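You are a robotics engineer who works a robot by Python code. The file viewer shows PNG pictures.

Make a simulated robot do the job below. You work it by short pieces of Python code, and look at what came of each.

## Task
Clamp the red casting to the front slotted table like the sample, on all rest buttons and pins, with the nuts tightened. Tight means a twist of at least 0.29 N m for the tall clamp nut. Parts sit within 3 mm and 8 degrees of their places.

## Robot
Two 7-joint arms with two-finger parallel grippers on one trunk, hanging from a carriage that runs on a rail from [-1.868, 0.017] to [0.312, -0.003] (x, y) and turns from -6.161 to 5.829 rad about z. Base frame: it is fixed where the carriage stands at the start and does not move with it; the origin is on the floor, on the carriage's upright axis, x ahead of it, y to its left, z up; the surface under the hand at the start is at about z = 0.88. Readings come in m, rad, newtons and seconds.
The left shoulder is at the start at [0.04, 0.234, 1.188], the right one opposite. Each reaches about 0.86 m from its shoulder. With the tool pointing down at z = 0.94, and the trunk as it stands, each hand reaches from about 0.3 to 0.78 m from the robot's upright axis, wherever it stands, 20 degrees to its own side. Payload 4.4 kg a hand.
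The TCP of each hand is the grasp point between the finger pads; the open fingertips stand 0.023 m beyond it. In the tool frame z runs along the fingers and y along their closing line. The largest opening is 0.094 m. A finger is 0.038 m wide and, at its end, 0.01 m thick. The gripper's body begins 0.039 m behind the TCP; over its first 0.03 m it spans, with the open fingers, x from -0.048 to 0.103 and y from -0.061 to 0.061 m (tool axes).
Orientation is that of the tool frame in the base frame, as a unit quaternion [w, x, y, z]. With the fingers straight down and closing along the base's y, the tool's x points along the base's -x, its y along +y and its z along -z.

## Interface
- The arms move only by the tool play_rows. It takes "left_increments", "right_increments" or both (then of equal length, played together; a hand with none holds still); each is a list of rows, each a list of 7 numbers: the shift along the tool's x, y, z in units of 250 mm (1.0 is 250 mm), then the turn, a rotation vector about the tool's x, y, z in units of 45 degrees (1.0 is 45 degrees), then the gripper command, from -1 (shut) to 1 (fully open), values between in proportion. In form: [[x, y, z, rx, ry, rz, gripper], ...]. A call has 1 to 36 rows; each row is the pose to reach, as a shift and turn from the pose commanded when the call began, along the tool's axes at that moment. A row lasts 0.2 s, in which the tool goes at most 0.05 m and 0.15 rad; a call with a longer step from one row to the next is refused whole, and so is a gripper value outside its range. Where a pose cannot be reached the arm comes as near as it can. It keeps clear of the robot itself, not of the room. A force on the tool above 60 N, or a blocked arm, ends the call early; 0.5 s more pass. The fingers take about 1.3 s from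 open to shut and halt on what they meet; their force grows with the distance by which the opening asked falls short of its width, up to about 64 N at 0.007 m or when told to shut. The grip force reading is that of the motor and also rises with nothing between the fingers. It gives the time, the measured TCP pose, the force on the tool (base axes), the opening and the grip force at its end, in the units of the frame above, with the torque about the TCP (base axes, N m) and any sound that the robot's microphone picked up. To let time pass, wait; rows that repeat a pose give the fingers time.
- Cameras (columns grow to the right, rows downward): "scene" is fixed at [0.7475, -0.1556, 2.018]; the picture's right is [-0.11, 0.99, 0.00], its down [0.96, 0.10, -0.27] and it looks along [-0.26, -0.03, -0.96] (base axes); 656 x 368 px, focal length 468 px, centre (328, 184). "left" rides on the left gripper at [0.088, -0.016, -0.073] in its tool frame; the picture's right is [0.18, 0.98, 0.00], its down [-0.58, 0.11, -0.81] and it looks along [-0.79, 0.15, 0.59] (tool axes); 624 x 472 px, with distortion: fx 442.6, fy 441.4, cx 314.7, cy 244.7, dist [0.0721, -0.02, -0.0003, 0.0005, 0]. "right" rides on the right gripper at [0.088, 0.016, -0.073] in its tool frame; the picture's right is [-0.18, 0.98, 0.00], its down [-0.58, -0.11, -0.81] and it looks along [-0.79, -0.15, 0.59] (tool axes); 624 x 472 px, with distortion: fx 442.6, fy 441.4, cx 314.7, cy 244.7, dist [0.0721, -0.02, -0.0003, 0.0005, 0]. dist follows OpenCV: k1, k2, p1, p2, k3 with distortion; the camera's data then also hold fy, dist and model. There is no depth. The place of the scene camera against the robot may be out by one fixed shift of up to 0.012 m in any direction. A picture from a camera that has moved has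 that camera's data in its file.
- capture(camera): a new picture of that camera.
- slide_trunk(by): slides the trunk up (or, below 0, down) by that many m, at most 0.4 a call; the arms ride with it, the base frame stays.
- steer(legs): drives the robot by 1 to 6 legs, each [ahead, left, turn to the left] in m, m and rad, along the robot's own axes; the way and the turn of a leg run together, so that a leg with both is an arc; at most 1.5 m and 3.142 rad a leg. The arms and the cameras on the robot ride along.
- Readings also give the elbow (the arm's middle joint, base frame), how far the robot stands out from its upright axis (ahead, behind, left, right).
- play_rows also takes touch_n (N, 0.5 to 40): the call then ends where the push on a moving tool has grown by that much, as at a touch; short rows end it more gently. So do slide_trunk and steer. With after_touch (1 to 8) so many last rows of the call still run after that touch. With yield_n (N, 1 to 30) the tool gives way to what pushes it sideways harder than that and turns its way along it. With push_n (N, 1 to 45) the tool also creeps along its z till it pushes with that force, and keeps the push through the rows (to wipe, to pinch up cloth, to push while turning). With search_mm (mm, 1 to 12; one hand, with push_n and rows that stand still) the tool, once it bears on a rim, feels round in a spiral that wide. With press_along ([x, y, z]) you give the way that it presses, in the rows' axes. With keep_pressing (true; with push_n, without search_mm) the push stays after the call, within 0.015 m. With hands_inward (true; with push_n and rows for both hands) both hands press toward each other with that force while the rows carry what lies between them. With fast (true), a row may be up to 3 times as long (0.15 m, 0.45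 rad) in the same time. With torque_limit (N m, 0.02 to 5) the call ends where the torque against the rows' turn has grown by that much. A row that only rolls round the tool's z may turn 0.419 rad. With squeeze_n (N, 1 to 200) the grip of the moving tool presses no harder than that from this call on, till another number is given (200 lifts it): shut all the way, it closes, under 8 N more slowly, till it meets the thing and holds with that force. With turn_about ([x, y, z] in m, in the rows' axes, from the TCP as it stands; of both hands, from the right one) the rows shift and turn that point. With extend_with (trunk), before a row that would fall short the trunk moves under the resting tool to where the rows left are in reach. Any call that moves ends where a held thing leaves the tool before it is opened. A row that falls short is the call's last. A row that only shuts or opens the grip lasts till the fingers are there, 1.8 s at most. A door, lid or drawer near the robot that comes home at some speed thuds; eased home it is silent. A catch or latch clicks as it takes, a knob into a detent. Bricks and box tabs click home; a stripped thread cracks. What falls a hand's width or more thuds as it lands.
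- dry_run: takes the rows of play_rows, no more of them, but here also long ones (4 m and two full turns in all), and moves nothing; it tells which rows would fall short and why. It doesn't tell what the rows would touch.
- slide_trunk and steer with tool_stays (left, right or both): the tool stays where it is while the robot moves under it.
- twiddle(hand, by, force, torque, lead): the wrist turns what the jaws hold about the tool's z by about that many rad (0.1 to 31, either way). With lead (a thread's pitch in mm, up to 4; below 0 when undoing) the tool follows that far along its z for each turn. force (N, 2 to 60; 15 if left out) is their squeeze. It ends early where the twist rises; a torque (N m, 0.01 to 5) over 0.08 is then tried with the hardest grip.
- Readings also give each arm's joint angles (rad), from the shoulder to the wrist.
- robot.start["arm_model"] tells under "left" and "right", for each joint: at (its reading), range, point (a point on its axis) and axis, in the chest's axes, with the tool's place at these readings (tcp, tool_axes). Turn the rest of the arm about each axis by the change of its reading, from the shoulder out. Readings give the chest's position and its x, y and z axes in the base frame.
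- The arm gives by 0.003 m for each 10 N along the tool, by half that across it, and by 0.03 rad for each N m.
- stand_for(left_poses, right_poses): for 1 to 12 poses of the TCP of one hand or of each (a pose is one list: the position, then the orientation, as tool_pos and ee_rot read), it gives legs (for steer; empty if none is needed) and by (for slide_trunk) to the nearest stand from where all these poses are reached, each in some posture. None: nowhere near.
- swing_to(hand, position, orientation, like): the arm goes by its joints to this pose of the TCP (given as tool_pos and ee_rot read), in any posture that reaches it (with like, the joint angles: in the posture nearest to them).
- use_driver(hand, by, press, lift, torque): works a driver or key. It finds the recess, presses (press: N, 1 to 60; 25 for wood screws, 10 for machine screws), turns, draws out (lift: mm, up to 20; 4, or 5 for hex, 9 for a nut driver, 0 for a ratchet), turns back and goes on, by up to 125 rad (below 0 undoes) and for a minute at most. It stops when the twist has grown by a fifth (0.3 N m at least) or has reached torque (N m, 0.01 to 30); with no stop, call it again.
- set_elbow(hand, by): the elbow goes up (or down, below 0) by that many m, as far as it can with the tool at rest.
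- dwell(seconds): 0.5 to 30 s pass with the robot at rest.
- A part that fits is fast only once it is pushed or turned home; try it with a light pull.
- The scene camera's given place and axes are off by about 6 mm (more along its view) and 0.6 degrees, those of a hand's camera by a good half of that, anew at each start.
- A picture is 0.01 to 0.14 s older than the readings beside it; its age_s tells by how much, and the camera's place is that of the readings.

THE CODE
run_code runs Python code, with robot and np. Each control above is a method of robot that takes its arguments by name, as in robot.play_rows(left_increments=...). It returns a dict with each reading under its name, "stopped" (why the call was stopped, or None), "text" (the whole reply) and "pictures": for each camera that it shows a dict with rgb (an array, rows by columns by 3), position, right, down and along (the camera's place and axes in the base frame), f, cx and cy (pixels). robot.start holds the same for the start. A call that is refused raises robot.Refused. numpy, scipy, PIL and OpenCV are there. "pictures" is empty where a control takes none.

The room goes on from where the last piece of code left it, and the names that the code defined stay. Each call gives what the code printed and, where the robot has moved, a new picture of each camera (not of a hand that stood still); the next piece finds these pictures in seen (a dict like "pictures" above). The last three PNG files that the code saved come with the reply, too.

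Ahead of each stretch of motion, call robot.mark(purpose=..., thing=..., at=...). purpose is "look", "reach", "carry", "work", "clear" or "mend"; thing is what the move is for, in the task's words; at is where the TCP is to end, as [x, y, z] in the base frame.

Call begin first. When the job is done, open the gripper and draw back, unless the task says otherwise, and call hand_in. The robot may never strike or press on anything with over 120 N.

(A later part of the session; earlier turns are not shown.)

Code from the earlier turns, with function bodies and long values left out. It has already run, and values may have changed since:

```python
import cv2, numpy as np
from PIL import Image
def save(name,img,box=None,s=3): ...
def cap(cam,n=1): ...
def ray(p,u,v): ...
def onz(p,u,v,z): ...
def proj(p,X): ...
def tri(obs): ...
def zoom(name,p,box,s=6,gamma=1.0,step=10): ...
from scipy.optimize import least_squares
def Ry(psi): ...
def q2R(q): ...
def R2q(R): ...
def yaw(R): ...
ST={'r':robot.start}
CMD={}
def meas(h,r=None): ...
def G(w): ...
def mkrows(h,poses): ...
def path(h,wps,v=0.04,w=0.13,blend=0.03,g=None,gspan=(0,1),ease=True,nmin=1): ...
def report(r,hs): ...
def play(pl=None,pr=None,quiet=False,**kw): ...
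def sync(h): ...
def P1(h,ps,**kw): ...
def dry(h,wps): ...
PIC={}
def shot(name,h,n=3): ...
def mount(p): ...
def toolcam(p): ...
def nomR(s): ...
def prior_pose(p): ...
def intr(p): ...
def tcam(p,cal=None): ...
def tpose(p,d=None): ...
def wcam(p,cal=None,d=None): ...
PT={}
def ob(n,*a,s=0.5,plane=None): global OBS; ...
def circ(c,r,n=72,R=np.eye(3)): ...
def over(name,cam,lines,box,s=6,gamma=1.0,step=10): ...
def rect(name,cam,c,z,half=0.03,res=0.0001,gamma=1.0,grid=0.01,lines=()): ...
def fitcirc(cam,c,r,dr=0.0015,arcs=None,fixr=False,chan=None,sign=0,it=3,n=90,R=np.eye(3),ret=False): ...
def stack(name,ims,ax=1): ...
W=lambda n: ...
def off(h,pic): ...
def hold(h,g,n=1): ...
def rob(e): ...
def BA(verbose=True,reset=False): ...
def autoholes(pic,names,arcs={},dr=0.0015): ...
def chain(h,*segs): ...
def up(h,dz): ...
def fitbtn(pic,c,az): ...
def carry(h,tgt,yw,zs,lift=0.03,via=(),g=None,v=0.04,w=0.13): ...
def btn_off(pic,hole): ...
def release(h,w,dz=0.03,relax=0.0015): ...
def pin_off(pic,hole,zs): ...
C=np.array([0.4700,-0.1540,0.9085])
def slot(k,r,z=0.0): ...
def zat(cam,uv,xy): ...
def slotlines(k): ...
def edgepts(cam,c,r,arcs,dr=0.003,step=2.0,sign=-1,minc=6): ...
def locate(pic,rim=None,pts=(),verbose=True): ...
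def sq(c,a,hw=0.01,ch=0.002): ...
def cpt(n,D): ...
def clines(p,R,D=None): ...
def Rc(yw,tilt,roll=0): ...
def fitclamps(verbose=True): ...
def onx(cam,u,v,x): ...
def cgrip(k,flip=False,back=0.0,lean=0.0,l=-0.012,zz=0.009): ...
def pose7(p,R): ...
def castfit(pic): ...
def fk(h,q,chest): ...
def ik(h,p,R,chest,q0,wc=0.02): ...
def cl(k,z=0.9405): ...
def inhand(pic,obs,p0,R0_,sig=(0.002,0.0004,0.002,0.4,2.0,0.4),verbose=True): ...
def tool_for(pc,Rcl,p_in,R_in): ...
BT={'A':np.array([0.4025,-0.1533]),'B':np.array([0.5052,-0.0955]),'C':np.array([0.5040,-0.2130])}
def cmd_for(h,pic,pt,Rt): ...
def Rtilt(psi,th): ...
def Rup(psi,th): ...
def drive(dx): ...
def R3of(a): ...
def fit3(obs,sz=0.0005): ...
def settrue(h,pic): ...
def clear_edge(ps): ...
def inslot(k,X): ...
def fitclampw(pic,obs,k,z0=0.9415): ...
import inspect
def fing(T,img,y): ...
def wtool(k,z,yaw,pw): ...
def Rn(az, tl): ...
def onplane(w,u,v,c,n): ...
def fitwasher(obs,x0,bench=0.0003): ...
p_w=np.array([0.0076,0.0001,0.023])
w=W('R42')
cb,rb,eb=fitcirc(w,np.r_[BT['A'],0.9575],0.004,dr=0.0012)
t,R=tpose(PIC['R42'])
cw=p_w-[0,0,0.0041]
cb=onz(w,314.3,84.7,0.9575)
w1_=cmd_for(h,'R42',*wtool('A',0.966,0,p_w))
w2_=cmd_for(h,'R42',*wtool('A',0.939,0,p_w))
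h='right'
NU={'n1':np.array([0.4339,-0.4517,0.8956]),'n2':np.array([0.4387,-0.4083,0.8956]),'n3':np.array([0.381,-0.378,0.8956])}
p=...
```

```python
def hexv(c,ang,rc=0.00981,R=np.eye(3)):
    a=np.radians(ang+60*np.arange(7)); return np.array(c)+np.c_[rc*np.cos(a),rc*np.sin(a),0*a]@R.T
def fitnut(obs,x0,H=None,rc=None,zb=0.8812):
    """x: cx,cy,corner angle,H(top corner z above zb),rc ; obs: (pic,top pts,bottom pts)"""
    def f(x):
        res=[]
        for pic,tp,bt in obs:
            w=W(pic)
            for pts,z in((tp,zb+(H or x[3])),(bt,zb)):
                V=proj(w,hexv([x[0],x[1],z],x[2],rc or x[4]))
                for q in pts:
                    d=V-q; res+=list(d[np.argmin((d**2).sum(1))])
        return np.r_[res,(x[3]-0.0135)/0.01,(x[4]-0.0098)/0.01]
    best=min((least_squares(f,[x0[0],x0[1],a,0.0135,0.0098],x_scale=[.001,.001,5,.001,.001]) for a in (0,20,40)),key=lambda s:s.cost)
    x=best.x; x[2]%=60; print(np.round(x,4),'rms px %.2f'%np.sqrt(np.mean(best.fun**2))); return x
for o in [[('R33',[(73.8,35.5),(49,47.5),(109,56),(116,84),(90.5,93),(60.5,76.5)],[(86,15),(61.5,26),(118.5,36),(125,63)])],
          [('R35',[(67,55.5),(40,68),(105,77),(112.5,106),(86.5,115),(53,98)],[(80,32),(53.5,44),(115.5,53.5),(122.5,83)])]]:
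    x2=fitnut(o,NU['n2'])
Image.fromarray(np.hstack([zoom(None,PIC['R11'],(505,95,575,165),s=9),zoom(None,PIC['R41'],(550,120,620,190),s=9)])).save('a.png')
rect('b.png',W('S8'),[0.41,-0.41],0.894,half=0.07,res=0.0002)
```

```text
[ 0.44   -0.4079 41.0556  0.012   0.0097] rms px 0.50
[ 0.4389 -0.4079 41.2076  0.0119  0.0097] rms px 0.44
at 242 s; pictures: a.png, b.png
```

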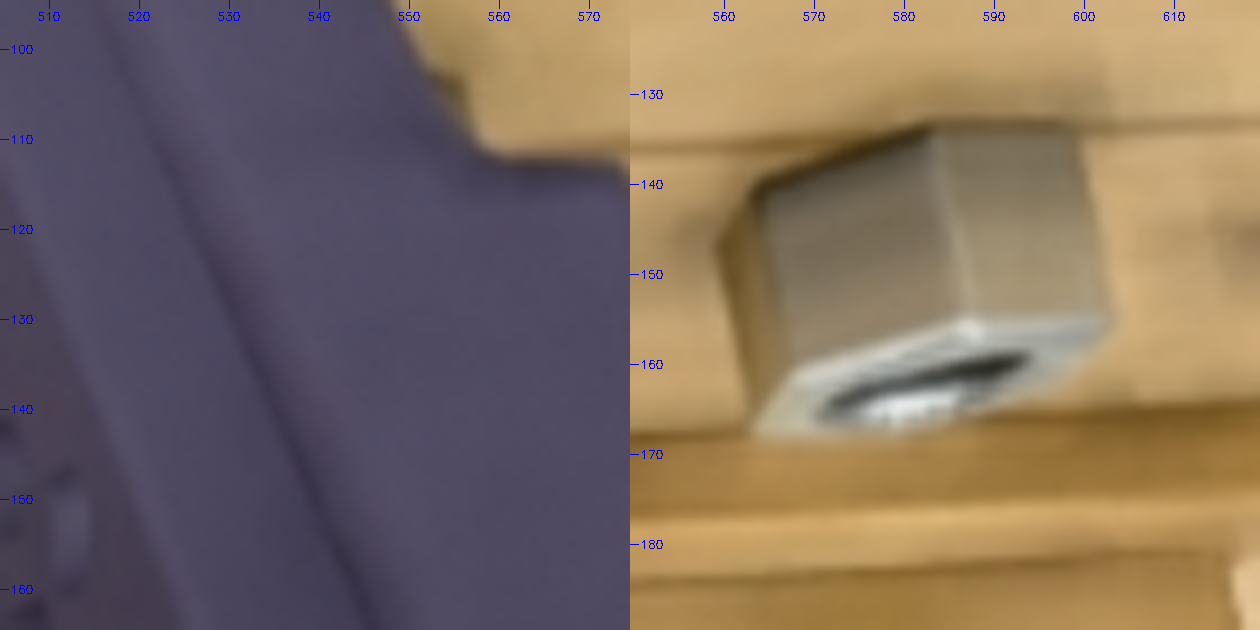

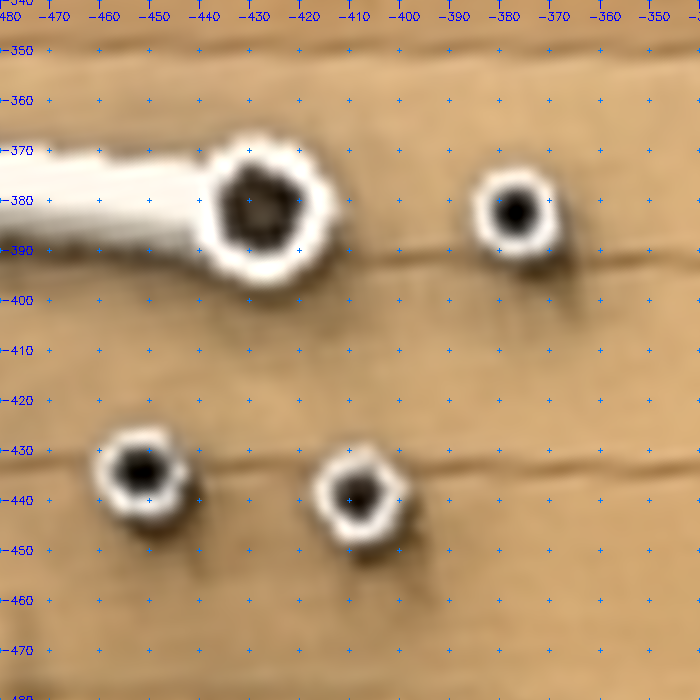

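```python
for k,X in PT.items():
    d=np.array(X)[:2]-C[:2]; print(k,np.round(X,4),'r %.1f ang %.1f'%(np.linalg.norm(d)*1000,np.degrees(np.arctan2(d[1],d[0]))))
x1=fitnut([('R41',[(567.3,160.5),(587,154.5),(603.3,154.5),(563,168)],[(563.5,140),(583,133.3),(599,133),(559,147)])],NU['n1'],H=0.012,rc=0.0097)
print(robot.start['arm_model']['right'])
Image.fromarray(np.hstack([zoom(None,PIC['L30'],(105,240,160,295),s=10,gamma=0.8)])).save('a.png')
```

```text
b1 [0.6831 0.1845 0.9104] r 400.0 ang 57.8
b2 [0.6946 0.2283 0.909 ] r 443.4 ang 59.6
b3 [0.7061 0.2723 0.908 ] r 487.3 ang 61.0
bolt1top [ 0.6362 -0.0197  0.9476] r 213.7 ang 38.9
hA [ 0.4319 -0.1536  0.9085] r 38.1 ang 179.4
hB [ 0.489  -0.1213  0.9085] r 37.8 ang 59.8
hC [ 0.4885 -0.1873  0.9085] r 38.1 ang -61.0
jA [0.7709 0.0833 0.8806] r 383.2 ang 38.3
jB [0.8103 0.0825 0.8806] r 414.4 ang 34.8
jC [0.7277 0.0838 0.8806] r 350.7 ang 42.7
pL [ 0.4521 -0.1228  0.9085] r 36.0 ang 119.9
pR [ 0.4516 -0.1851  0.9085] r 36.1 ang -120.7
pinB [0.672  0.1408 0.9335] r 357.4 ang 55.6
rh [0.6609 0.0972 0.8972] r 315.5 ang 52.8
sp1 [0.8271 0.1439 0.8806] r 465.0 ang 39.8
sp2 [0.6383 0.0253 0.8806] r 245.9 ang 46.8
sp3 [ 0.6138 -0.0685  0.8806] r 167.3 ang 30.7
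sB1 [ 0.4964 -0.0977  0.9085] r 62.2 ang 64.9
sC1 [ 0.4959 -0.2117  0.9085] r 63.2 ang -65.8
sC2 [ 0.5053 -0.2063  0.9085] r 63.1 ang -55.9
w1 [ 0.4622 -0.3395  0.8837] r 185.7 ang -92.4
w2 [ 0.6658 -0.157   0.8835] r 195.9 ang -0.9
pinA [0.514  0.0758 0.9263] r 234.0 ang 79.1
sA1 [ 0.4081 -0.1599  0.9085] r 62.1 ang -174.6
sA2 [ 0.408  -0.1474  0.9085] r 62.3 ang 173.9
sB2 [ 0.5066 -0.1041  0.9085] r 61.9 ang 53.7
c1hL [ 0.4939 -0.6024  0.9182] r 449.1 ang -87.0
c1hR [ 0.4858 -0.6278  0.9199] r 474.1 ang -88.1
c1o [ 0.5222 -0.6233  0.9037] r 472.2 ang -83.7
c2o [ 0.5667 -0.6942  0.9032] r 548.8 ang -79.9
jR1 [ 0.554  -0.5357  0.8806] r 390.8 ang -77.6
n1 [ 0.4339 -0.4517  0.8932] r 299.9 ang -96.9
n2 [ 0.4387 -0.4083  0.8933] r 256.3 ang -97.0
spR [ 0.5312 -0.6673  0.8806] r 516.9 ang -83.2
[ 0.4327 -0.4535 25.2493  0.0135  0.0098] rms px 0.49
{'at': [1.33675, 1.19799, -0.92014, 1.8408, 1.60308, -2.00992, 0.62134], 'range': [[-1.15192, 2.96706], [-0.40143, 2.56563], [-2.56563, 2.56563], [0.03491, 2.51327], [-2.86234, 2.86234], [-2.00713, 2.00713], [-3.00197, 3.00197]], 'point': [[0.04, -0.1614, 0.0], [0.04, -0.2344, 0.0], [0.0798, -0.339, -0.0095], [0.1996, -0.5741, -0.0186], [0.2941, -0.5447, 0.0266], [0.4569, -0.4279, 0.1207], [0.4569, -0.428, 0.0657]], 'axis': [[0.0, -1.0, 0.0], [-0.2319, 0.0, -0.9727], [0.3543, -0.9313, -0.0845], [-0.3643, -0.2207, 0.9048], [0.7355, 0.5278, 0.4249], [0.5827, -0.8127, 0.0008], [0.0001, -0.0009, -1.0]], 'slides': [False, False, False, False, False, False, False], 'tcp': [0.4569, -0.4281, -0.0413], 'tool_axes': [[-1.0, -0.0007, -0.0001], [-0.0007, 1.0, -0.0009], [0.0001, -0.0009, -1.0]]}
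at 242 s; pictures: a.png
```

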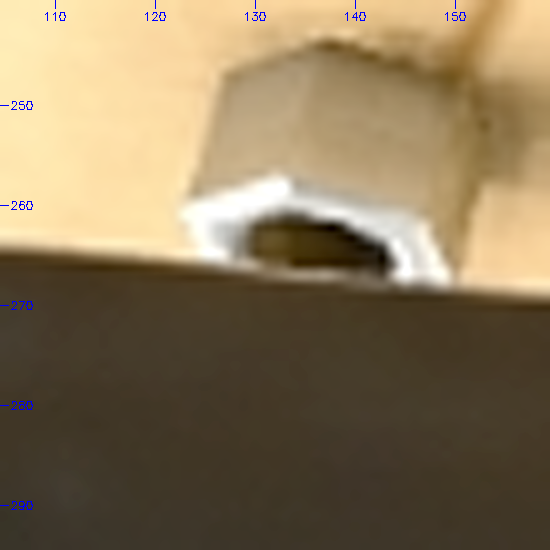

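```python
x3=fitnut([('L30',[(133,257),(122.7,260.5),(146.5,261.5)],[(137,243.5),(127,247),(149.5,248)])],NU['n3'],H=0.012,rc=0.0097)
print('yaws n3',[round(x3[2]+30-90+60*k) for k in range(-1,5)])
for yw in [x3[2]+0,x3[2]+60,x3[2]+120]:
    print(yw); dry('right',[((0.39,-0.3,1.0),yw/2),((0.382,-0.377,0.95),yw),((0.382,-0.377,0.907),yw),((0.39,-0.3,1.0),(yw+200)/2),((0.402,-0.153,1.0),200),((0.402,-0.153,0.972),200)])
```

```text
[ 0.3829 -0.3775 56.5673  0.0135  0.0098] rms px 0.23
yaws n3 [-63, -3, 57, 117, 177, 237]
56.56731897898869
right hand would fall short: row 5, 6 (row 5: joint 6, 7 at its end (1 is at the shoulder); short by 0.037 m and 1.257 rad; another posture of the arm reaches the last pose; with extend_with the robot looks for a place from which the rows are in reach)
116.56731897898868
right hand would fall short: row 5, 6 (row 5: joint 6, 7 at its end (1 is at the shoulder); short by 0.034 m and 1.274 rad; another posture of the arm reaches the last pose; with extend_with the robot looks for a place from which the rows are in reach)
176.56731897898868
right hand would fall short: row 4, 5, 6 (row 4: joint 6, 7 at its end (1 is at the shoulder); short by 0.021 m and 1.012 rad; another posture of the arm reaches the last pose; with extend_with the robot looks for a place from which the rows are in reach)
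at 242 s; pictures: scene
```

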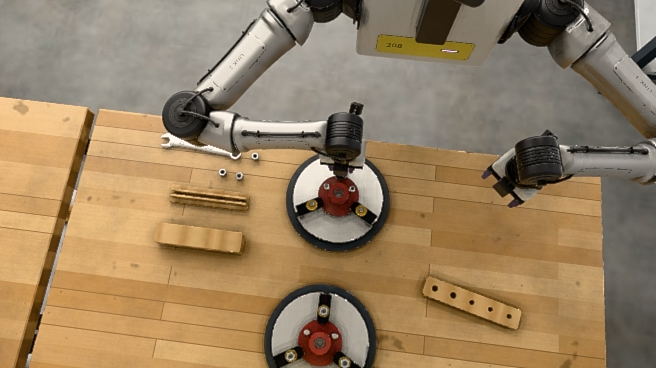

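```python
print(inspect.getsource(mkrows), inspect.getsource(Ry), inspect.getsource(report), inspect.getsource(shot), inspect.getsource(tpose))
dry('right',[((0.39,-0.3,1.0),60),((0.382,-0.377,0.95),116.6),((0.382,-0.377,0.907),116.6),((0.39,-0.3,1.0),150),((0.402,-0.153,1.0),179),((0.402,-0.153,0.972),179),((0.402,-0.153,0.972),90),((0.402,-0.153,0.972),0),((0.402,-0.153,0.972),-70)])
```

```text
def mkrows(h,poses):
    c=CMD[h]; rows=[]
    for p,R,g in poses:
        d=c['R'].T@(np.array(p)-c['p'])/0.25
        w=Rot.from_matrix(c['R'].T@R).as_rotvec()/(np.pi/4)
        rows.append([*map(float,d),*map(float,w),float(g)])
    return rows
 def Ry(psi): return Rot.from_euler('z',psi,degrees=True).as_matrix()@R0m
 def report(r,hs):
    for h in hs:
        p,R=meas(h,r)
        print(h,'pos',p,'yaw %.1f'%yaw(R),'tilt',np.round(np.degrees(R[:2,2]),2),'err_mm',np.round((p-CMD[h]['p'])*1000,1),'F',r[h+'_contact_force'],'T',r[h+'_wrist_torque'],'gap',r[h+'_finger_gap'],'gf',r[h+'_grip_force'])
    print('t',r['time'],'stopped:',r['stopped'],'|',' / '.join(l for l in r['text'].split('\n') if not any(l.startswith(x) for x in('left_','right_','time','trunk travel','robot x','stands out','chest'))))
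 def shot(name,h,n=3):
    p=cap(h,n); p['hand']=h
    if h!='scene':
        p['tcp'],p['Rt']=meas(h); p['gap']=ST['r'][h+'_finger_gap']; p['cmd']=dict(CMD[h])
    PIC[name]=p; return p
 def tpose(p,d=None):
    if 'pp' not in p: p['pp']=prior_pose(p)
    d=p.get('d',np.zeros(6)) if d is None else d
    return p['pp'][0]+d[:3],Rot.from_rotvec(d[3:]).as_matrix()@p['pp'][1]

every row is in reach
at 242 s; pictures: scene
```

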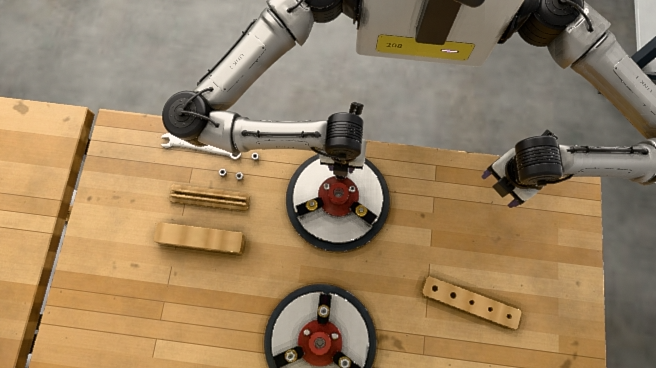

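```python
h='right'
NU['n3']=np.array([0.3824,-0.3772,0.894])
robot.mark(purpose='reach',thing='nut',at=[0.3824,-0.3772,0.9076])
r=P1(h,path(h,[((0.392,-0.30,1.005),70),((0.3824,-0.372,0.975),110),((0.3824,-0.3772,0.936),116.6)],v=0.04,w=0.14,blend=0.05,g=G(0.030)))
shot('R45','right')
w=W('R45'); print(tpose(PIC['R45'])[0],off(h,'R45'))
over('a.png',w,[hexv([0.3824,-0.3772,0.8932],56.6,0.0097),hexv([0.3824,-0.3772,0.8812],56.6,0.0097)],(250,30,370,150),s=8)
```

```text
right pos [ 0.3815 -0.3764  0.9372] yaw 116.5 tilt [0.12 0.19] err_mm [-0.9  0.8  1.2] F [0.7, 0.5, -0.2] T [0.01, 0.0, -0.01] gap 0.0303 gf 0.1
t 245.7 stopped: None | right joints allow a turn about the tool's z of: [4.014, -1.745]
[ 0.3806 -0.3766  0.9371] [ 0.0018 -0.0006 -0.0011]
at 246 s; pictures: scene, right, a.png
```

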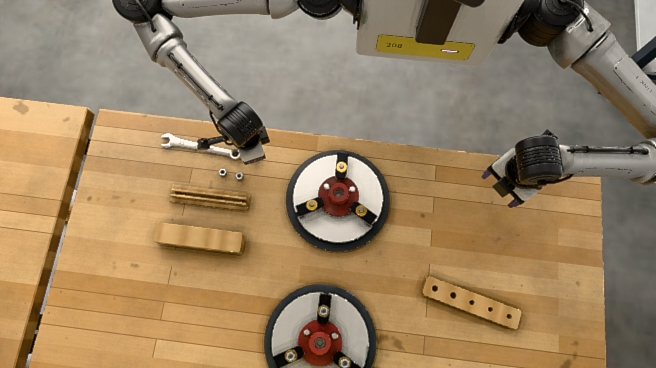

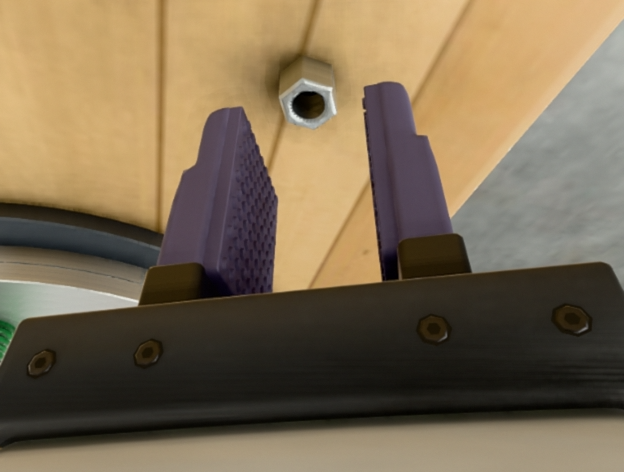

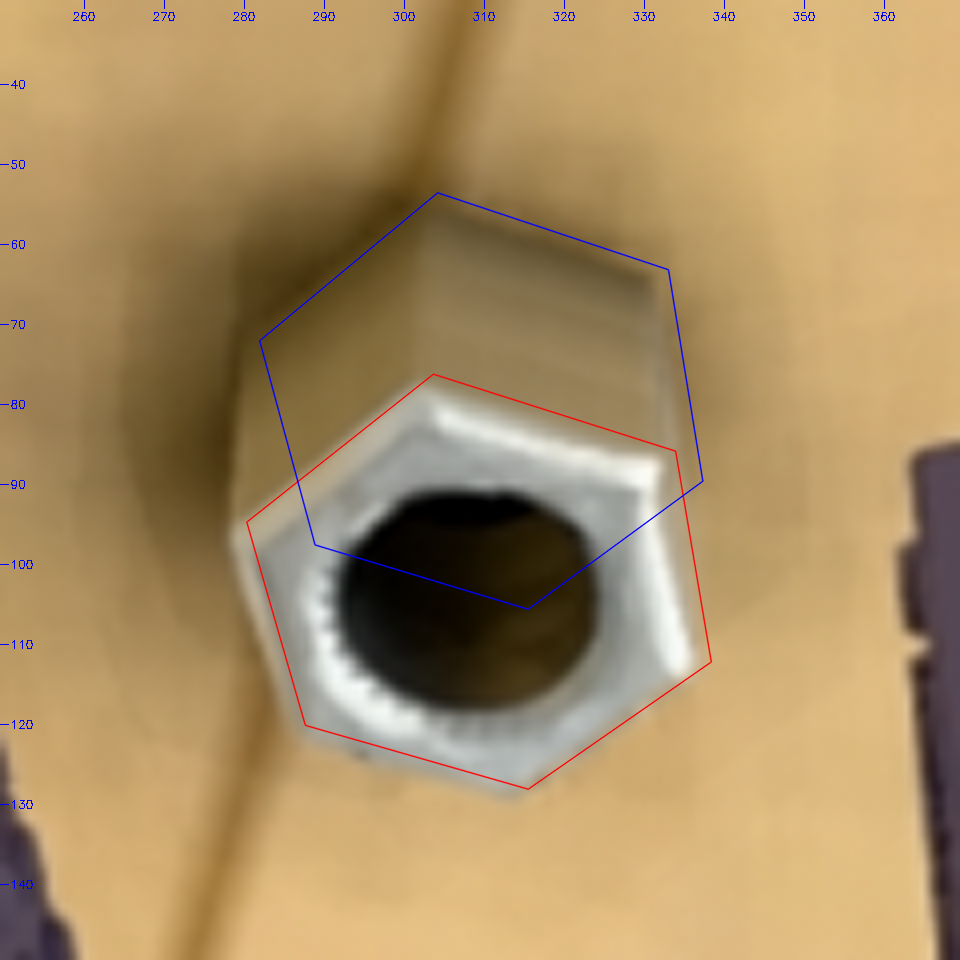

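```python
h='right'
x3=fitnut([('R45',[(302.5,77.5),(332.3,86.5),(336.5,113.5),(314,129),(286.5,121.5),(278.2,96)],[(303,54.5),(331.3,64),(279.8,73)])],NU['n3'],H=0.012,rc=0.0097)
yw=x3[2]+60
tp,Rt=cmd_for(h,'R45',np.array([x3[0],x3[1],0.9076]),Ry(yw))
r=P1(h,path(h,[(tp,Rt)],v=0.012))
shot('R46','right'); t,R=tpose(PIC['R46']); print(t, R.T@(np.r_[x3[:2],0.8932]-t))
T=tcam(PIC['R46'])
over('a.png',T,[hexv([0,0,t[2]-0.8932],0,0.0097),hexv([0,0,t[2]-0.8812],0,0.0097)],(255,100,375,220),s=8)
```

```text
[ 0.3828 -0.3767 56.6337  0.0135  0.0098] rms px 0.32
right pos [ 0.3838 -0.3762  0.9092] yaw 116.5 tilt [-0.45  0.14] err_mm [-0.9  1.2  2.7] F [0.1, -0.1, 0.3] T [0.01, 0.03, 0.01] gap 0.0303 gf 0.1
t 246.8 stopped: None | right joints allow a turn about the tool's z of: [4.014, -1.745]
[ 0.383  -0.3767  0.908 ] [-0.      0.0001  0.0148]
at 247 s; pictures: scene, right, a.png
```

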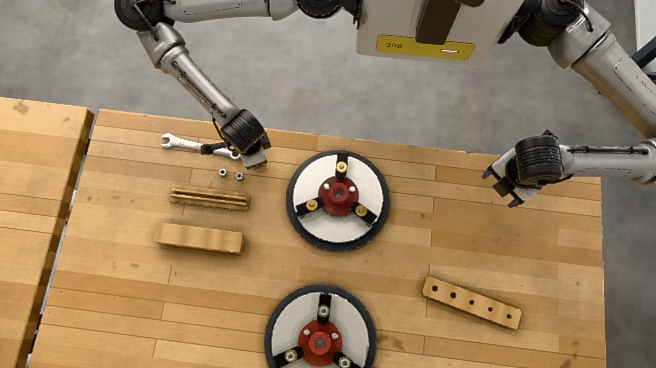

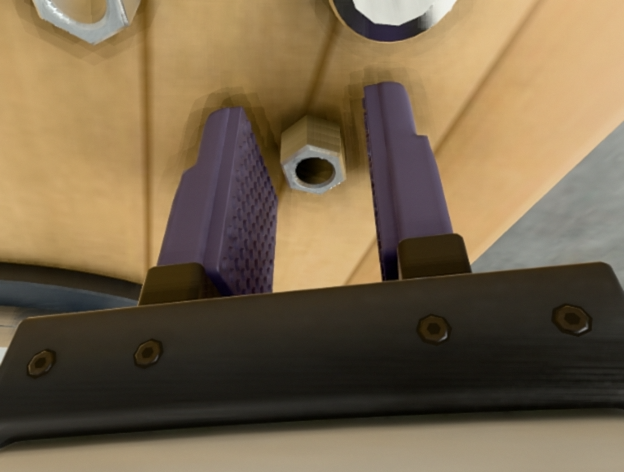

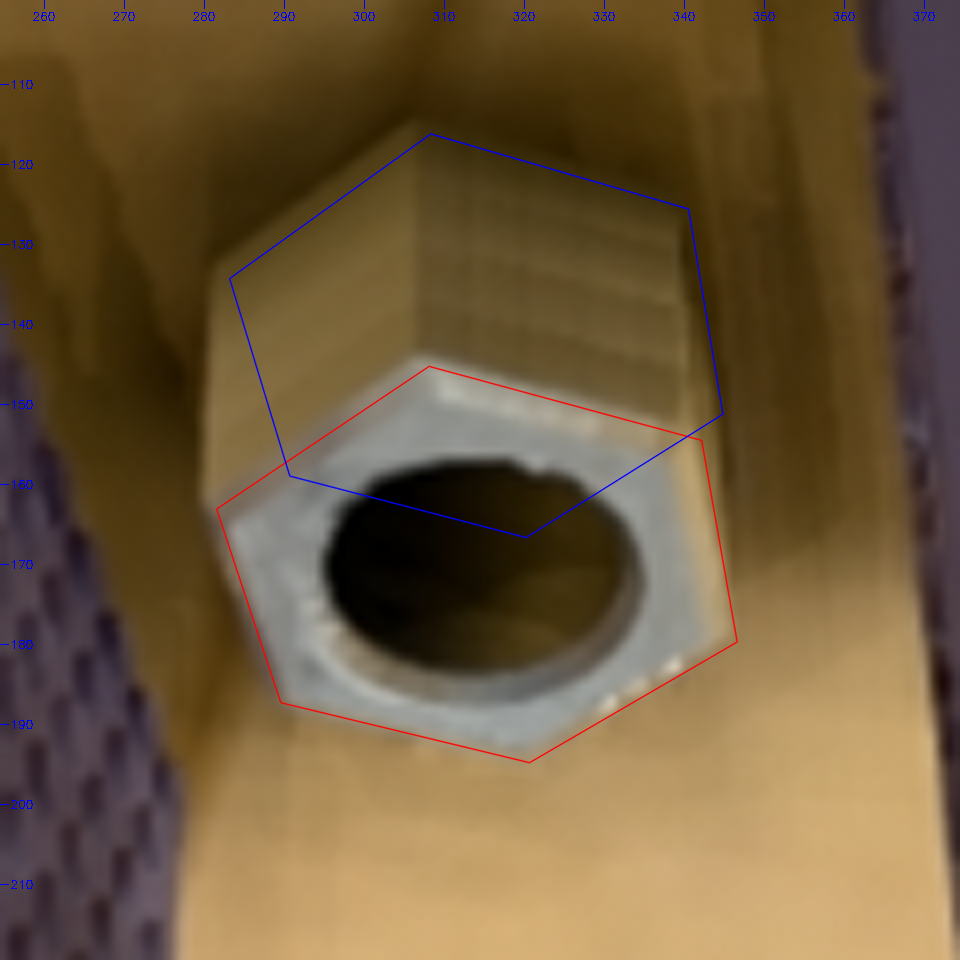

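```python
h='right'
r=P1(h,hold(h,-1),squeeze_n=25)
shot('R47','right')
robot.mark(purpose='carry',thing='nut',at=[0.402,-0.1529,0.984])
tg=np.r_[BT['A'],0.9575+0.027+0.022]
ps=chain(h,lambda:path(h,[(up(h,0.03),None)],v=0.02,ease=False),lambda:path(h,[((0.385,-0.35,1.0),135),((0.40,-0.18,1.01),182),(tg,190)],v=0.04,w=0.14,blend=0.05))
r=P1(h,ps)
shot('R48','right')
```

```text
right pos [ 0.3837 -0.3757  0.9092] yaw 116.4 tilt [-0.3  -0.49] err_mm [-1.   1.7  2.7] F [0.5, 1.3, 0.9] T [0.0, 0.04, 0.01] gap 0.0165 gf 24.6
t 248.2 stopped: None | right joints allow a turn about the tool's z of: [4.014, -1.745]
right pos [ 0.4011 -0.1526  1.0063] yaw -170.4 tilt [-0.33 -0.14] err_mm [-0.9  0.3 -0.2] F [0.9, 0.4, 0.4] T [-0.01, 0.01, 0.0] gap 0.0164 gf 24.4
t 251.2 stopped: None | right joints allow a turn about the tool's z of: [4.712, -1.222]
at 251 s; pictures: scene, right
```

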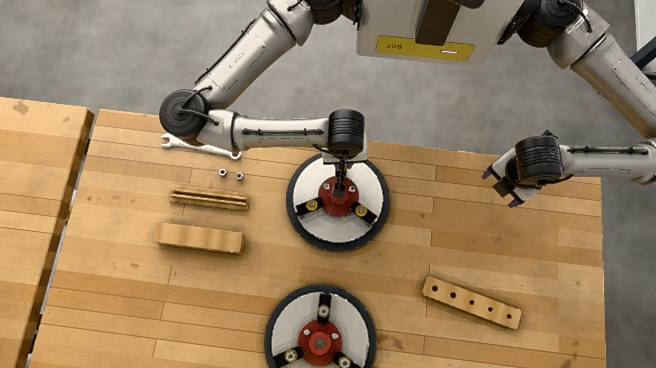

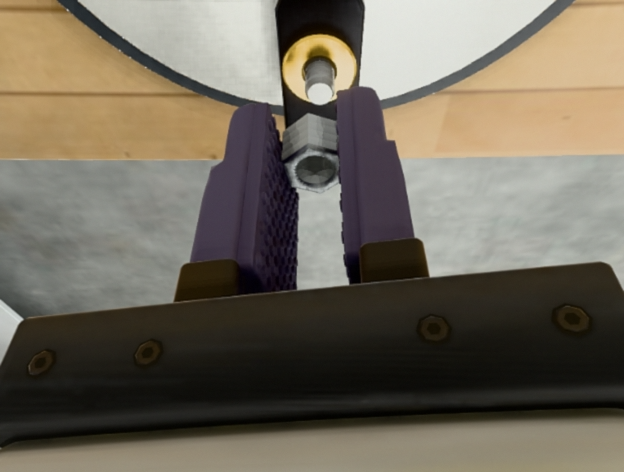

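```python
E=locate('R48',[(122,165),(197,240)])
w=W('R48'); T=tcam(PIC['R48'])
cb,rb,eb=fitcirc(w,np.r_[BT['A'],0.9575],0.004,dr=0.0012); print('bolt',cb,rb,eb)
cw,rw,ew=fitcirc(w,np.r_[BT['A'],0.9462],0.0122,dr=0.0015); print('washer',cw,rw,ew)
t,R=tpose(PIC['R48']); print(off('right','R48'))
n0=np.array([0.0003,0,0.015])
over('a.png',w,[circ(cb,rb),circ(cw,rw),hexv(t+R@n0,0,0.0097,R),hexv(t+R@(n0+[0,0,0.012]),0,0.0097,R)],(245,25,395,205),s=6,gamma=1.0)
```

```text
R48 d [ 0.   1.1  0.9  0.4 -0.2  0.2] n 39 rim rms mm 0.11 pts [] tcp [ 0.4012 -0.1513  1.0073]
bolt [ 0.4017 -0.1531  0.9575] 0.004048639831124362 4.0545299499209625e-05
washer [ 0.4028 -0.1531  0.9462] 0.01245479556394375 5.6607324030532626e-05
[ 0.0008 -0.0016 -0.0008]
at 251 s; pictures: a.png
```

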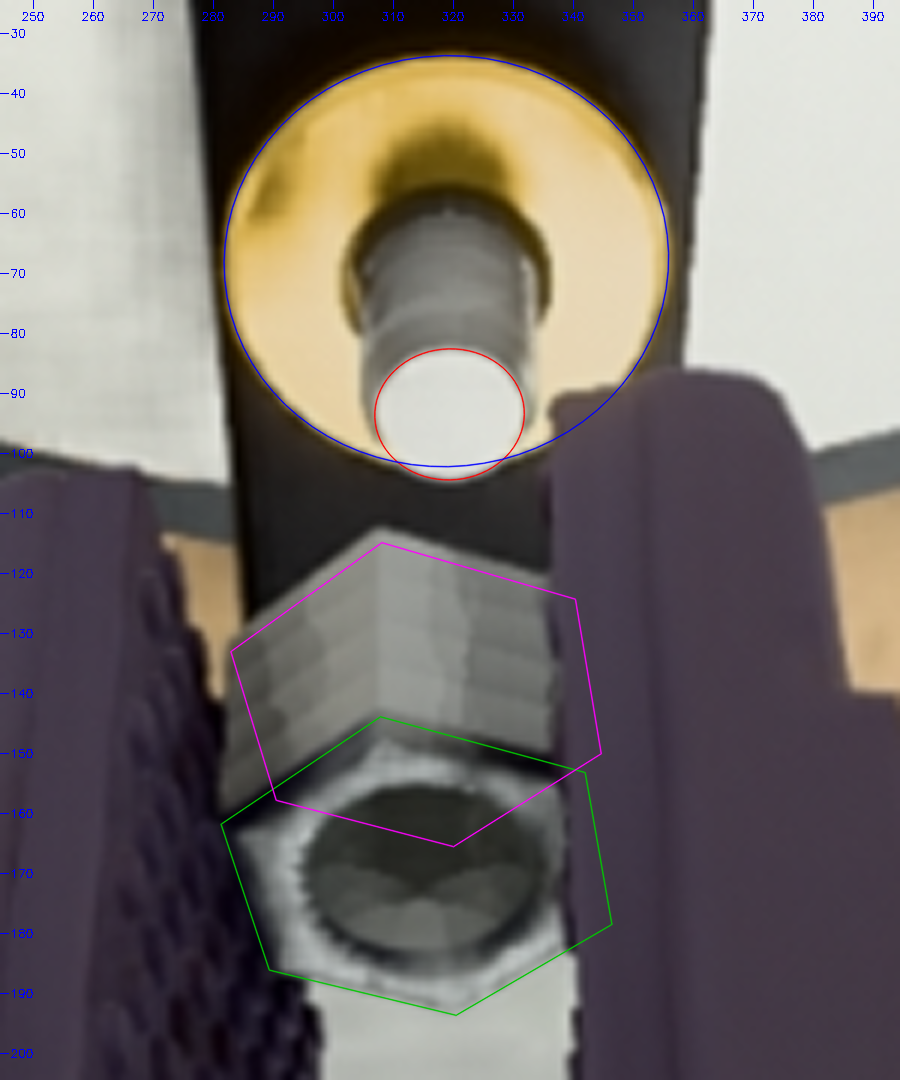

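```python
Image.fromarray(np.hstack([zoom(None,PIC[k],(272,100,352,200),s=6,gamma=0.6) for k in ['R46','R47','R48']])).save('a.png')
```

```text
at 251 s; pictures: a.png
```

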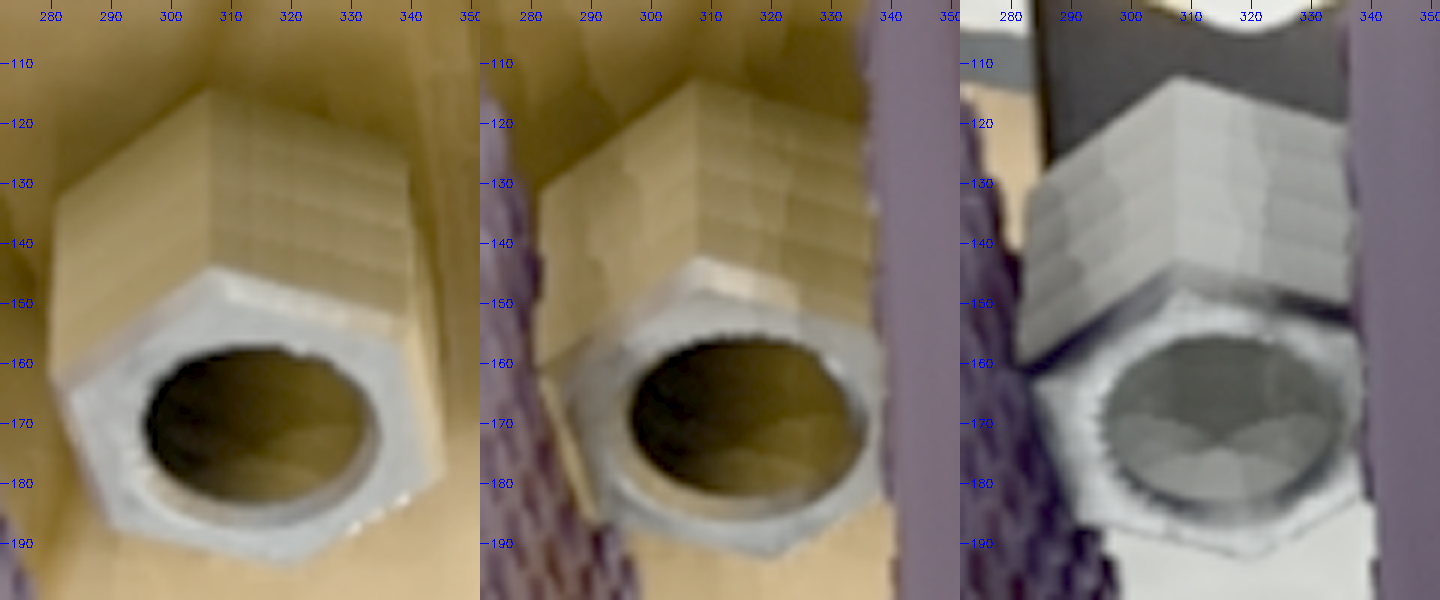

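```python
h='right'
BT['A']=np.array([0.4018,-0.1530])
p_n=np.array([0.0006,0.0,0.028])
w1_=cmd_for(h,'R48',*wtool('A',0.964,190,p_n)); w2_=cmd_for(h,'R48',*wtool('A',0.9515,190,p_n))
r=P1(h,chain(h,lambda:path(h,[w1_],v=0.005,ease=False),lambda:path(h,[w2_],v=0.0025,ease=False)),touch_n=3)
shot('R49','right'); E=locate('R49',[(135,165),(197,225)])
t,R=tpose(PIC['R49']); print('nut bottom',t+R@p_n)
zoom('a.png',PIC['R49'],(245,40,395,205),s=6)
```

```text
right pos [ 0.4042 -0.1539  0.9787] yaw -170.0 tilt [-0.09 -0.24] err_mm [2.2 0.8 0. ] F [-0.3, 0.3, -3.6] T [-0.02, 0.03, 0.02] gap 0.0164 gf 24.2
t 253.6 stopped: None | right joints allow a turn about the tool's z of: [4.712, -1.222]
R49 d [-1.1  0.6  1.2  0.2  0.2  0.1] n 27 rim rms mm 0.09 pts [] tcp [ 0.402  -0.1533  0.9804]
nut bottom [ 0.4025 -0.1532  0.9524]
at 254 s; pictures: scene, right, a.png
```

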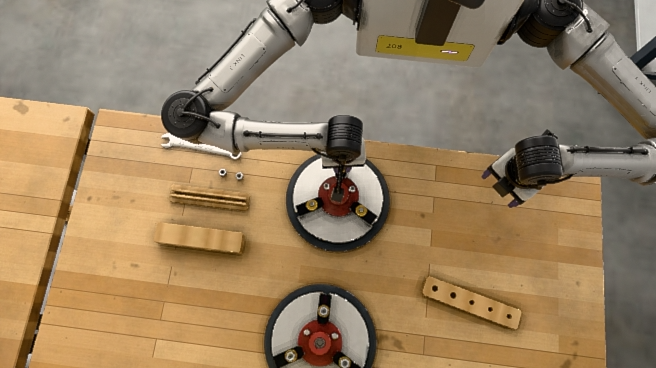

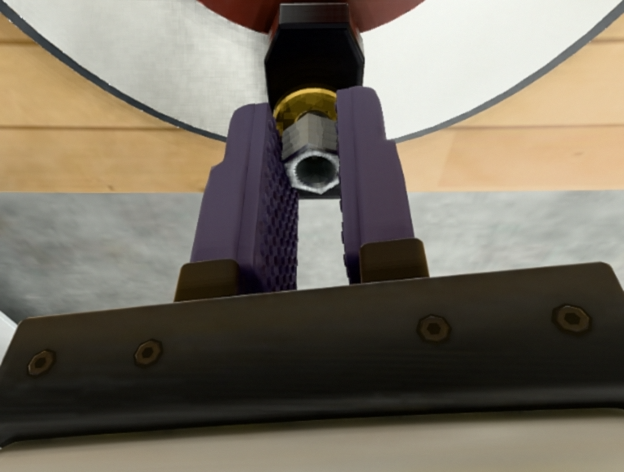

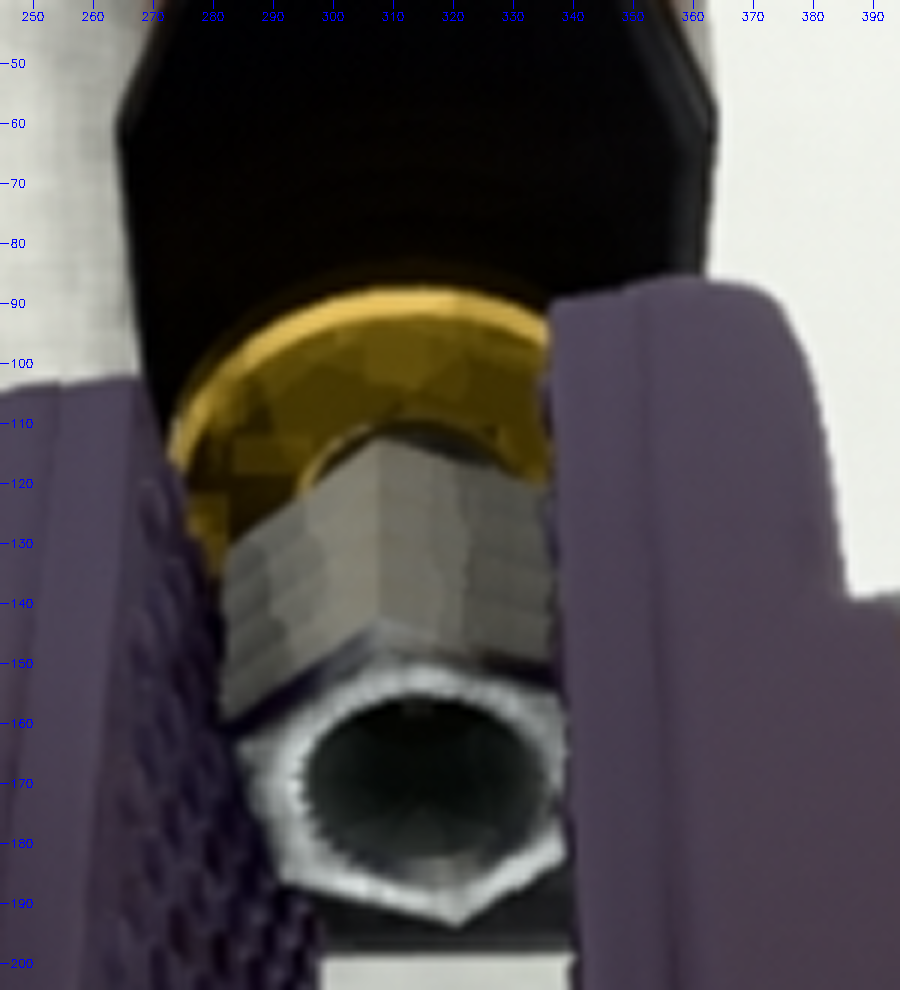

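```python
print(ST['r']['text'][-400:])
r=robot.dwell(seconds=0.6); ST['r']=r; report(r,['right'])
w=W('R49')
cw,rw,ew=fitcirc(w,np.r_[0.4025,-0.153,0.9462],0.0124,dr=0.0012,arcs=[(-45,75)],fixr=True); print('washer',cw,rw,ew)
Image.fromarray(np.hstack([zoom(None,PIC['R30'],(290,80,345,150),s=10),zoom(None,PIC['R42'],(285,35,340,105),s=10)])).save('a.png')
```

```text
, 0.785, -1.407, 2.419, 1.382, -1.696, -1.71]
right_elbow: [0.3865, -0.4761, 1.1035]
right joints allow a turn about the tool's z of: [4.712, -1.222]
trunk travel left (down, up): [-0.331, 0.439]
robot x, y, heading: [0.0712, 0.0012, 0.004]
stands out: [0.451, 0.094, 0.585, 0.548]
chest position: [0.0685, -0.001, 1.1906]
chest axes: [[1.0, 0.0015, -0.0001], [-0.0015, 1.0, 0.0], [0.0001, 0.0, 1.0]]
right pos [ 0.4034 -0.1541  0.981 ] yaw -170.0 tilt [-0.09 -0.24] err_mm [1.4 0.6 2.3] F [0.4, 0.8, 0.5] T [0.02, 0.0, 0.03] gap 0.0164 gf 24.3
t 254.2 stopped: None | 
washer [ 0.403  -0.153   0.9462] 0.0124 3.1402446461900255e-05
at 254 s; pictures: scene, a.png
```

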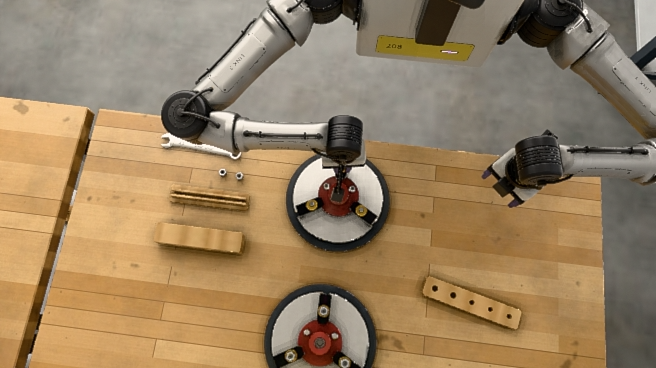

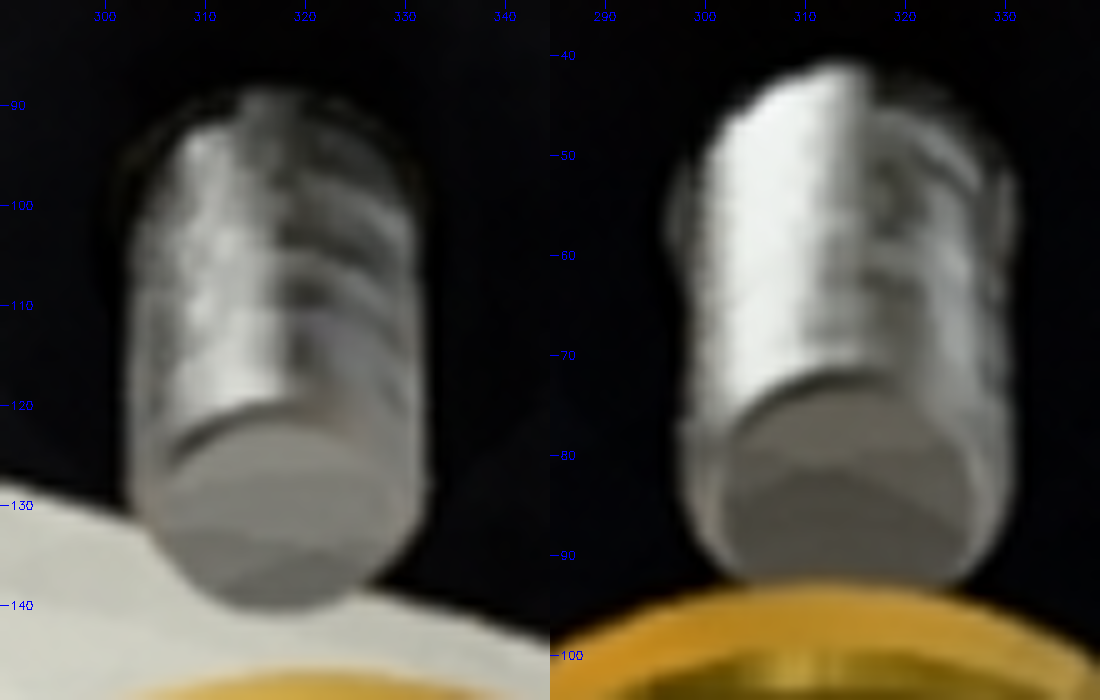

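```python
h='right'
def rollrows(ang,step=0.3,g=-1.0):
    n=int(np.ceil(abs(ang)/step)); return [[0,0,0,0,0,float(ang*(i+1)/n/(np.pi/4)),float(g)] for i in range(n)]
def roll(h,ang,step=0.3,g=None,**kw):
    g=CMD[h]['g'] if g is None else g
    r=robot.play_rows(**{h+'_increments':rollrows(ang,step,g)},**kw); ST['r']=r; sync(h); CMD[h]['g']=g; report(r,[h]); return r
robot.mark(purpose='work',thing='nut',at=[0.402,-0.153,0.974])
r=roll(h,np.radians(130),push_n=3,torque_limit=0.15)
shot('R50','right')
```

```text
right pos [ 0.4018 -0.1537  0.9786] yaw 59.8 tilt [-0.04 -0.16] err_mm [0. 0. 0.] F [-1.3, 0.4, 3.3] T [-0.04, 0.12, -0.01] gap 0.0164 gf 24.2
t 256.3 stopped: None | right joints allow a turn about the tool's z of: [2.443, -3.491]
at 256 s; pictures: scene, right
```

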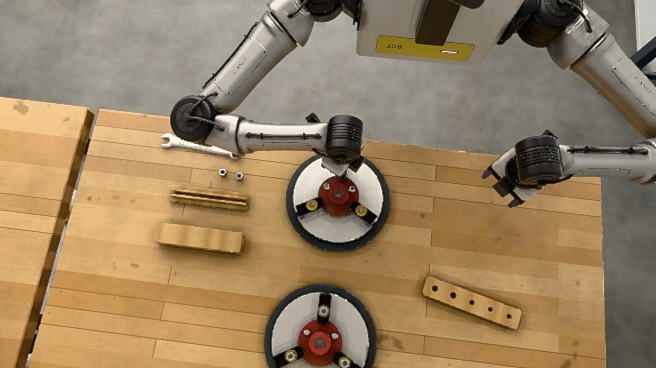

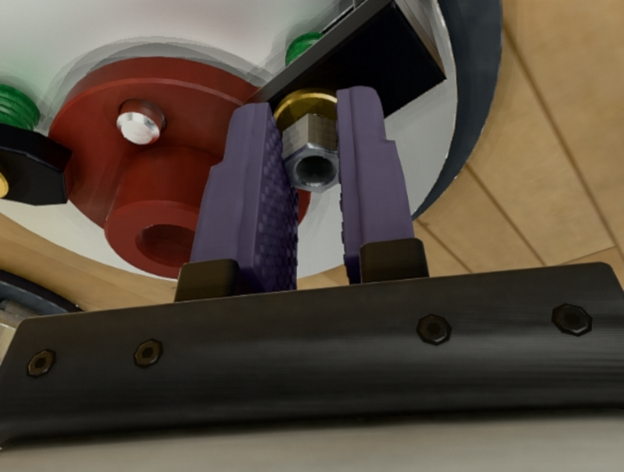

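```python
h='right'
E=locate('R50',[(-10,5),(105,170)]); t,R=tpose(PIC['R50']); print('nut bottom',t+R@p_n)
r=roll(h,np.radians(130),push_n=3,torque_limit=0.15)
shot('R51','right')
```

```text
R50 d [ 0.2  1.2 -0.   0.2  0.5  0.2] n 36 rim rms mm 0.23 pts [] tcp [ 0.4021 -0.1525  0.9787]
nut bottom [ 0.4018 -0.1531  0.9507]
right pos [ 0.4014 -0.1547  0.9792] yaw -70.0 tilt [ 0.19 -0.13] err_mm [0. 0. 0.] F [-1.1, -0.5, 2.6] T [-0.01, 0.12, 0.06] gap 0.0164 gf 24.5
t 258.3 stopped: None | right joints allow a turn about the tool's z of: [0.175, -5.76]
at 258 s; pictures: scene, right
```

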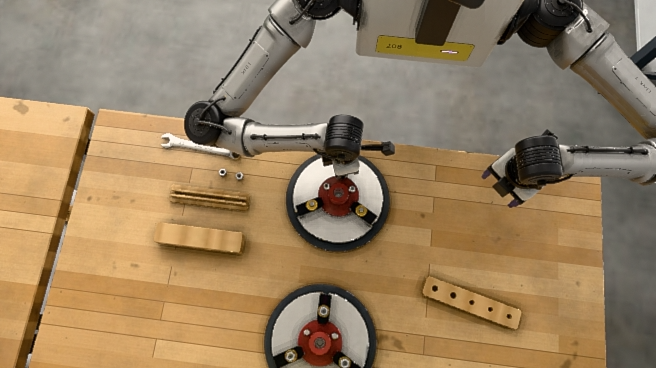

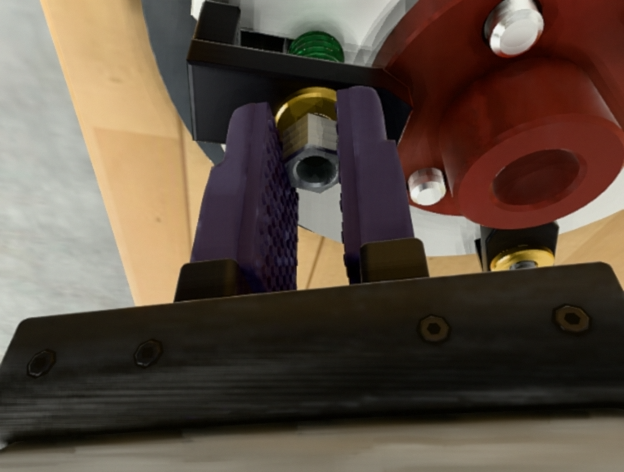

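```python
E=locate('R51',[(-178,-160),(-100,-85),(-70,-45)]); t,R=tpose(PIC['R51']); print('nut bottom',t+R@p_n)
for k in ['R49','R50','R51']:
    T=tcam(PIC[k]); t,R=tpose(PIC[k])
    cw,rw,ew=fitcirc(T,[0,0,t[2]-0.9462],0.0124,dr=0.0012,arcs=[(-70,30)],fixr=True); print(k,'washer in tool',cw,ew,'world',t+R@cw)
Image.fromarray(np.hstack([zoom(None,PIC[k],(268,78,348,200),s=6,gamma=0.7) for k in ['R49','R50','R51']])).save('a.png')
print(ST['r']['right_joint angles'],ST['r']['right_elbow'])
```

```text
R51 d [ 1.6  0.4 -1.2  0.1 -0.   0.1] n 3 rim rms mm 0.41 pts [] tcp [ 0.4034 -0.1542  0.9779]
nut bottom [ 0.4033 -0.1537  0.9499]
R49 washer in tool [ 0.0012 -0.0002  0.0342] 3.374555810411496e-05 world [ 0.403  -0.153   0.9462]
R50 washer in tool [0.0004 0.0007 0.0325] 0.00016980742304732385 world [ 0.4013 -0.1526  0.9462]
R51 washer in tool [ 0.0003 -0.0005  0.0317] 0.00025112448632695454 world [ 0.4029 -0.1541  0.9462]
[0.939, 0.705, -1.058, 2.421, 1.295, -1.962, 2.761] [0.3597, -0.4584, 1.0256]
at 258 s; pictures: a.png
```

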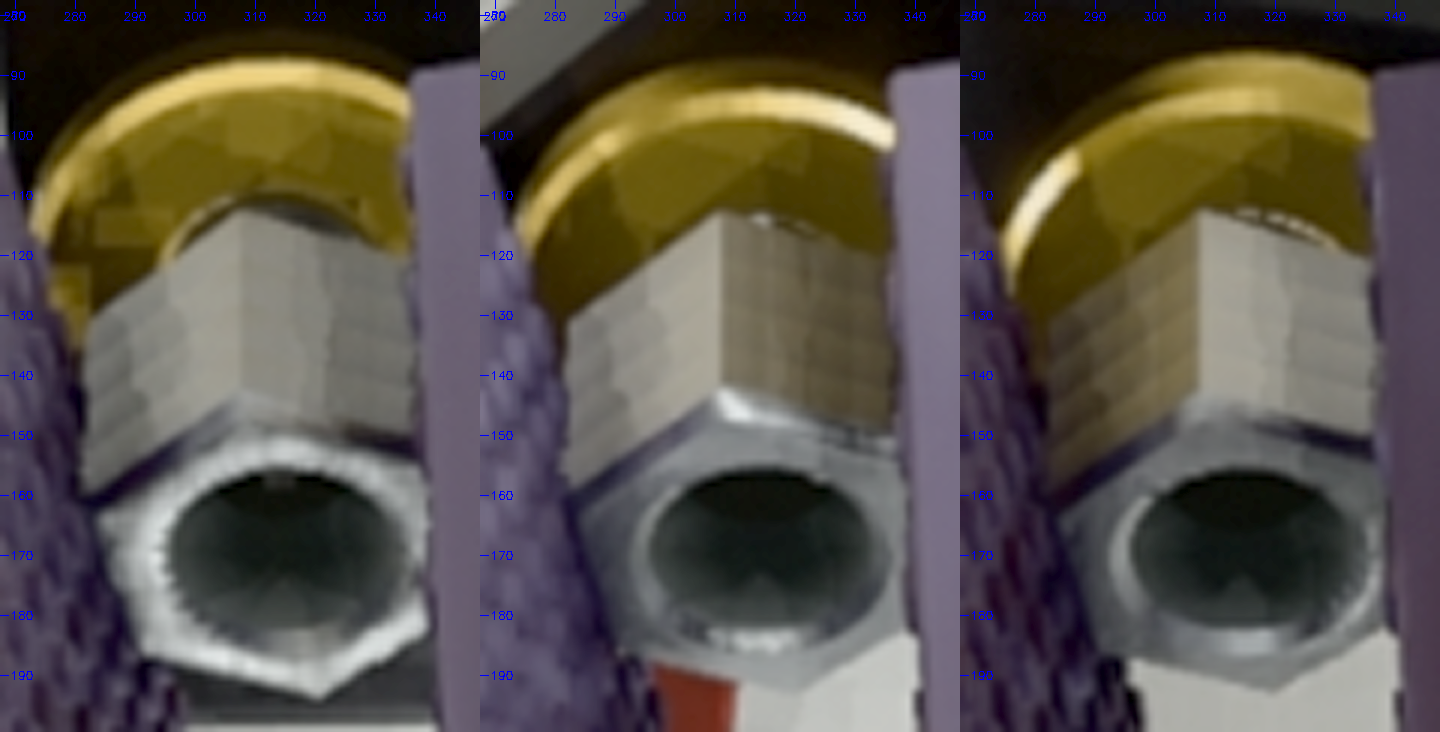

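```python
h='right'
rows=[[0,0,0,0,0,0,float(G(0.026))]]+rollrows(-np.radians(180),0.4,G(0.026))
r=robot.play_rows(right_increments=rows,squeeze_n=200); ST['r']=r; sync(h); CMD[h]['g']=G(0.026); report(r,[h])
print(r['right_joint angles'],r['right_elbow'])
shot('R52','right')
T=tcam(PIC['R52'])
over('a.png',T,[hexv([0,0,0.0152],0,0.0097),hexv([0,0,0.0272],0,0.0097)],(255,70,375,210),s=7)
```

```text
right pos [ 0.4018 -0.1545  0.9789] yaw 110.4 tilt [0.2  0.28] err_mm [0. 0. 0.] F [0.2, 0.4, -0.4] T [0.01, -0.02, 0.01] gap 0.0264 gf 0.0
t 261.0 stopped: None | right joints allow a turn about the tool's z of: [3.316, -2.618]
[1.279, 0.792, -1.449, 2.421, 1.365, -1.662, -0.318] [0.3818, -0.4806, 1.1168]
at 261 s; pictures: scene, right, a.png
```

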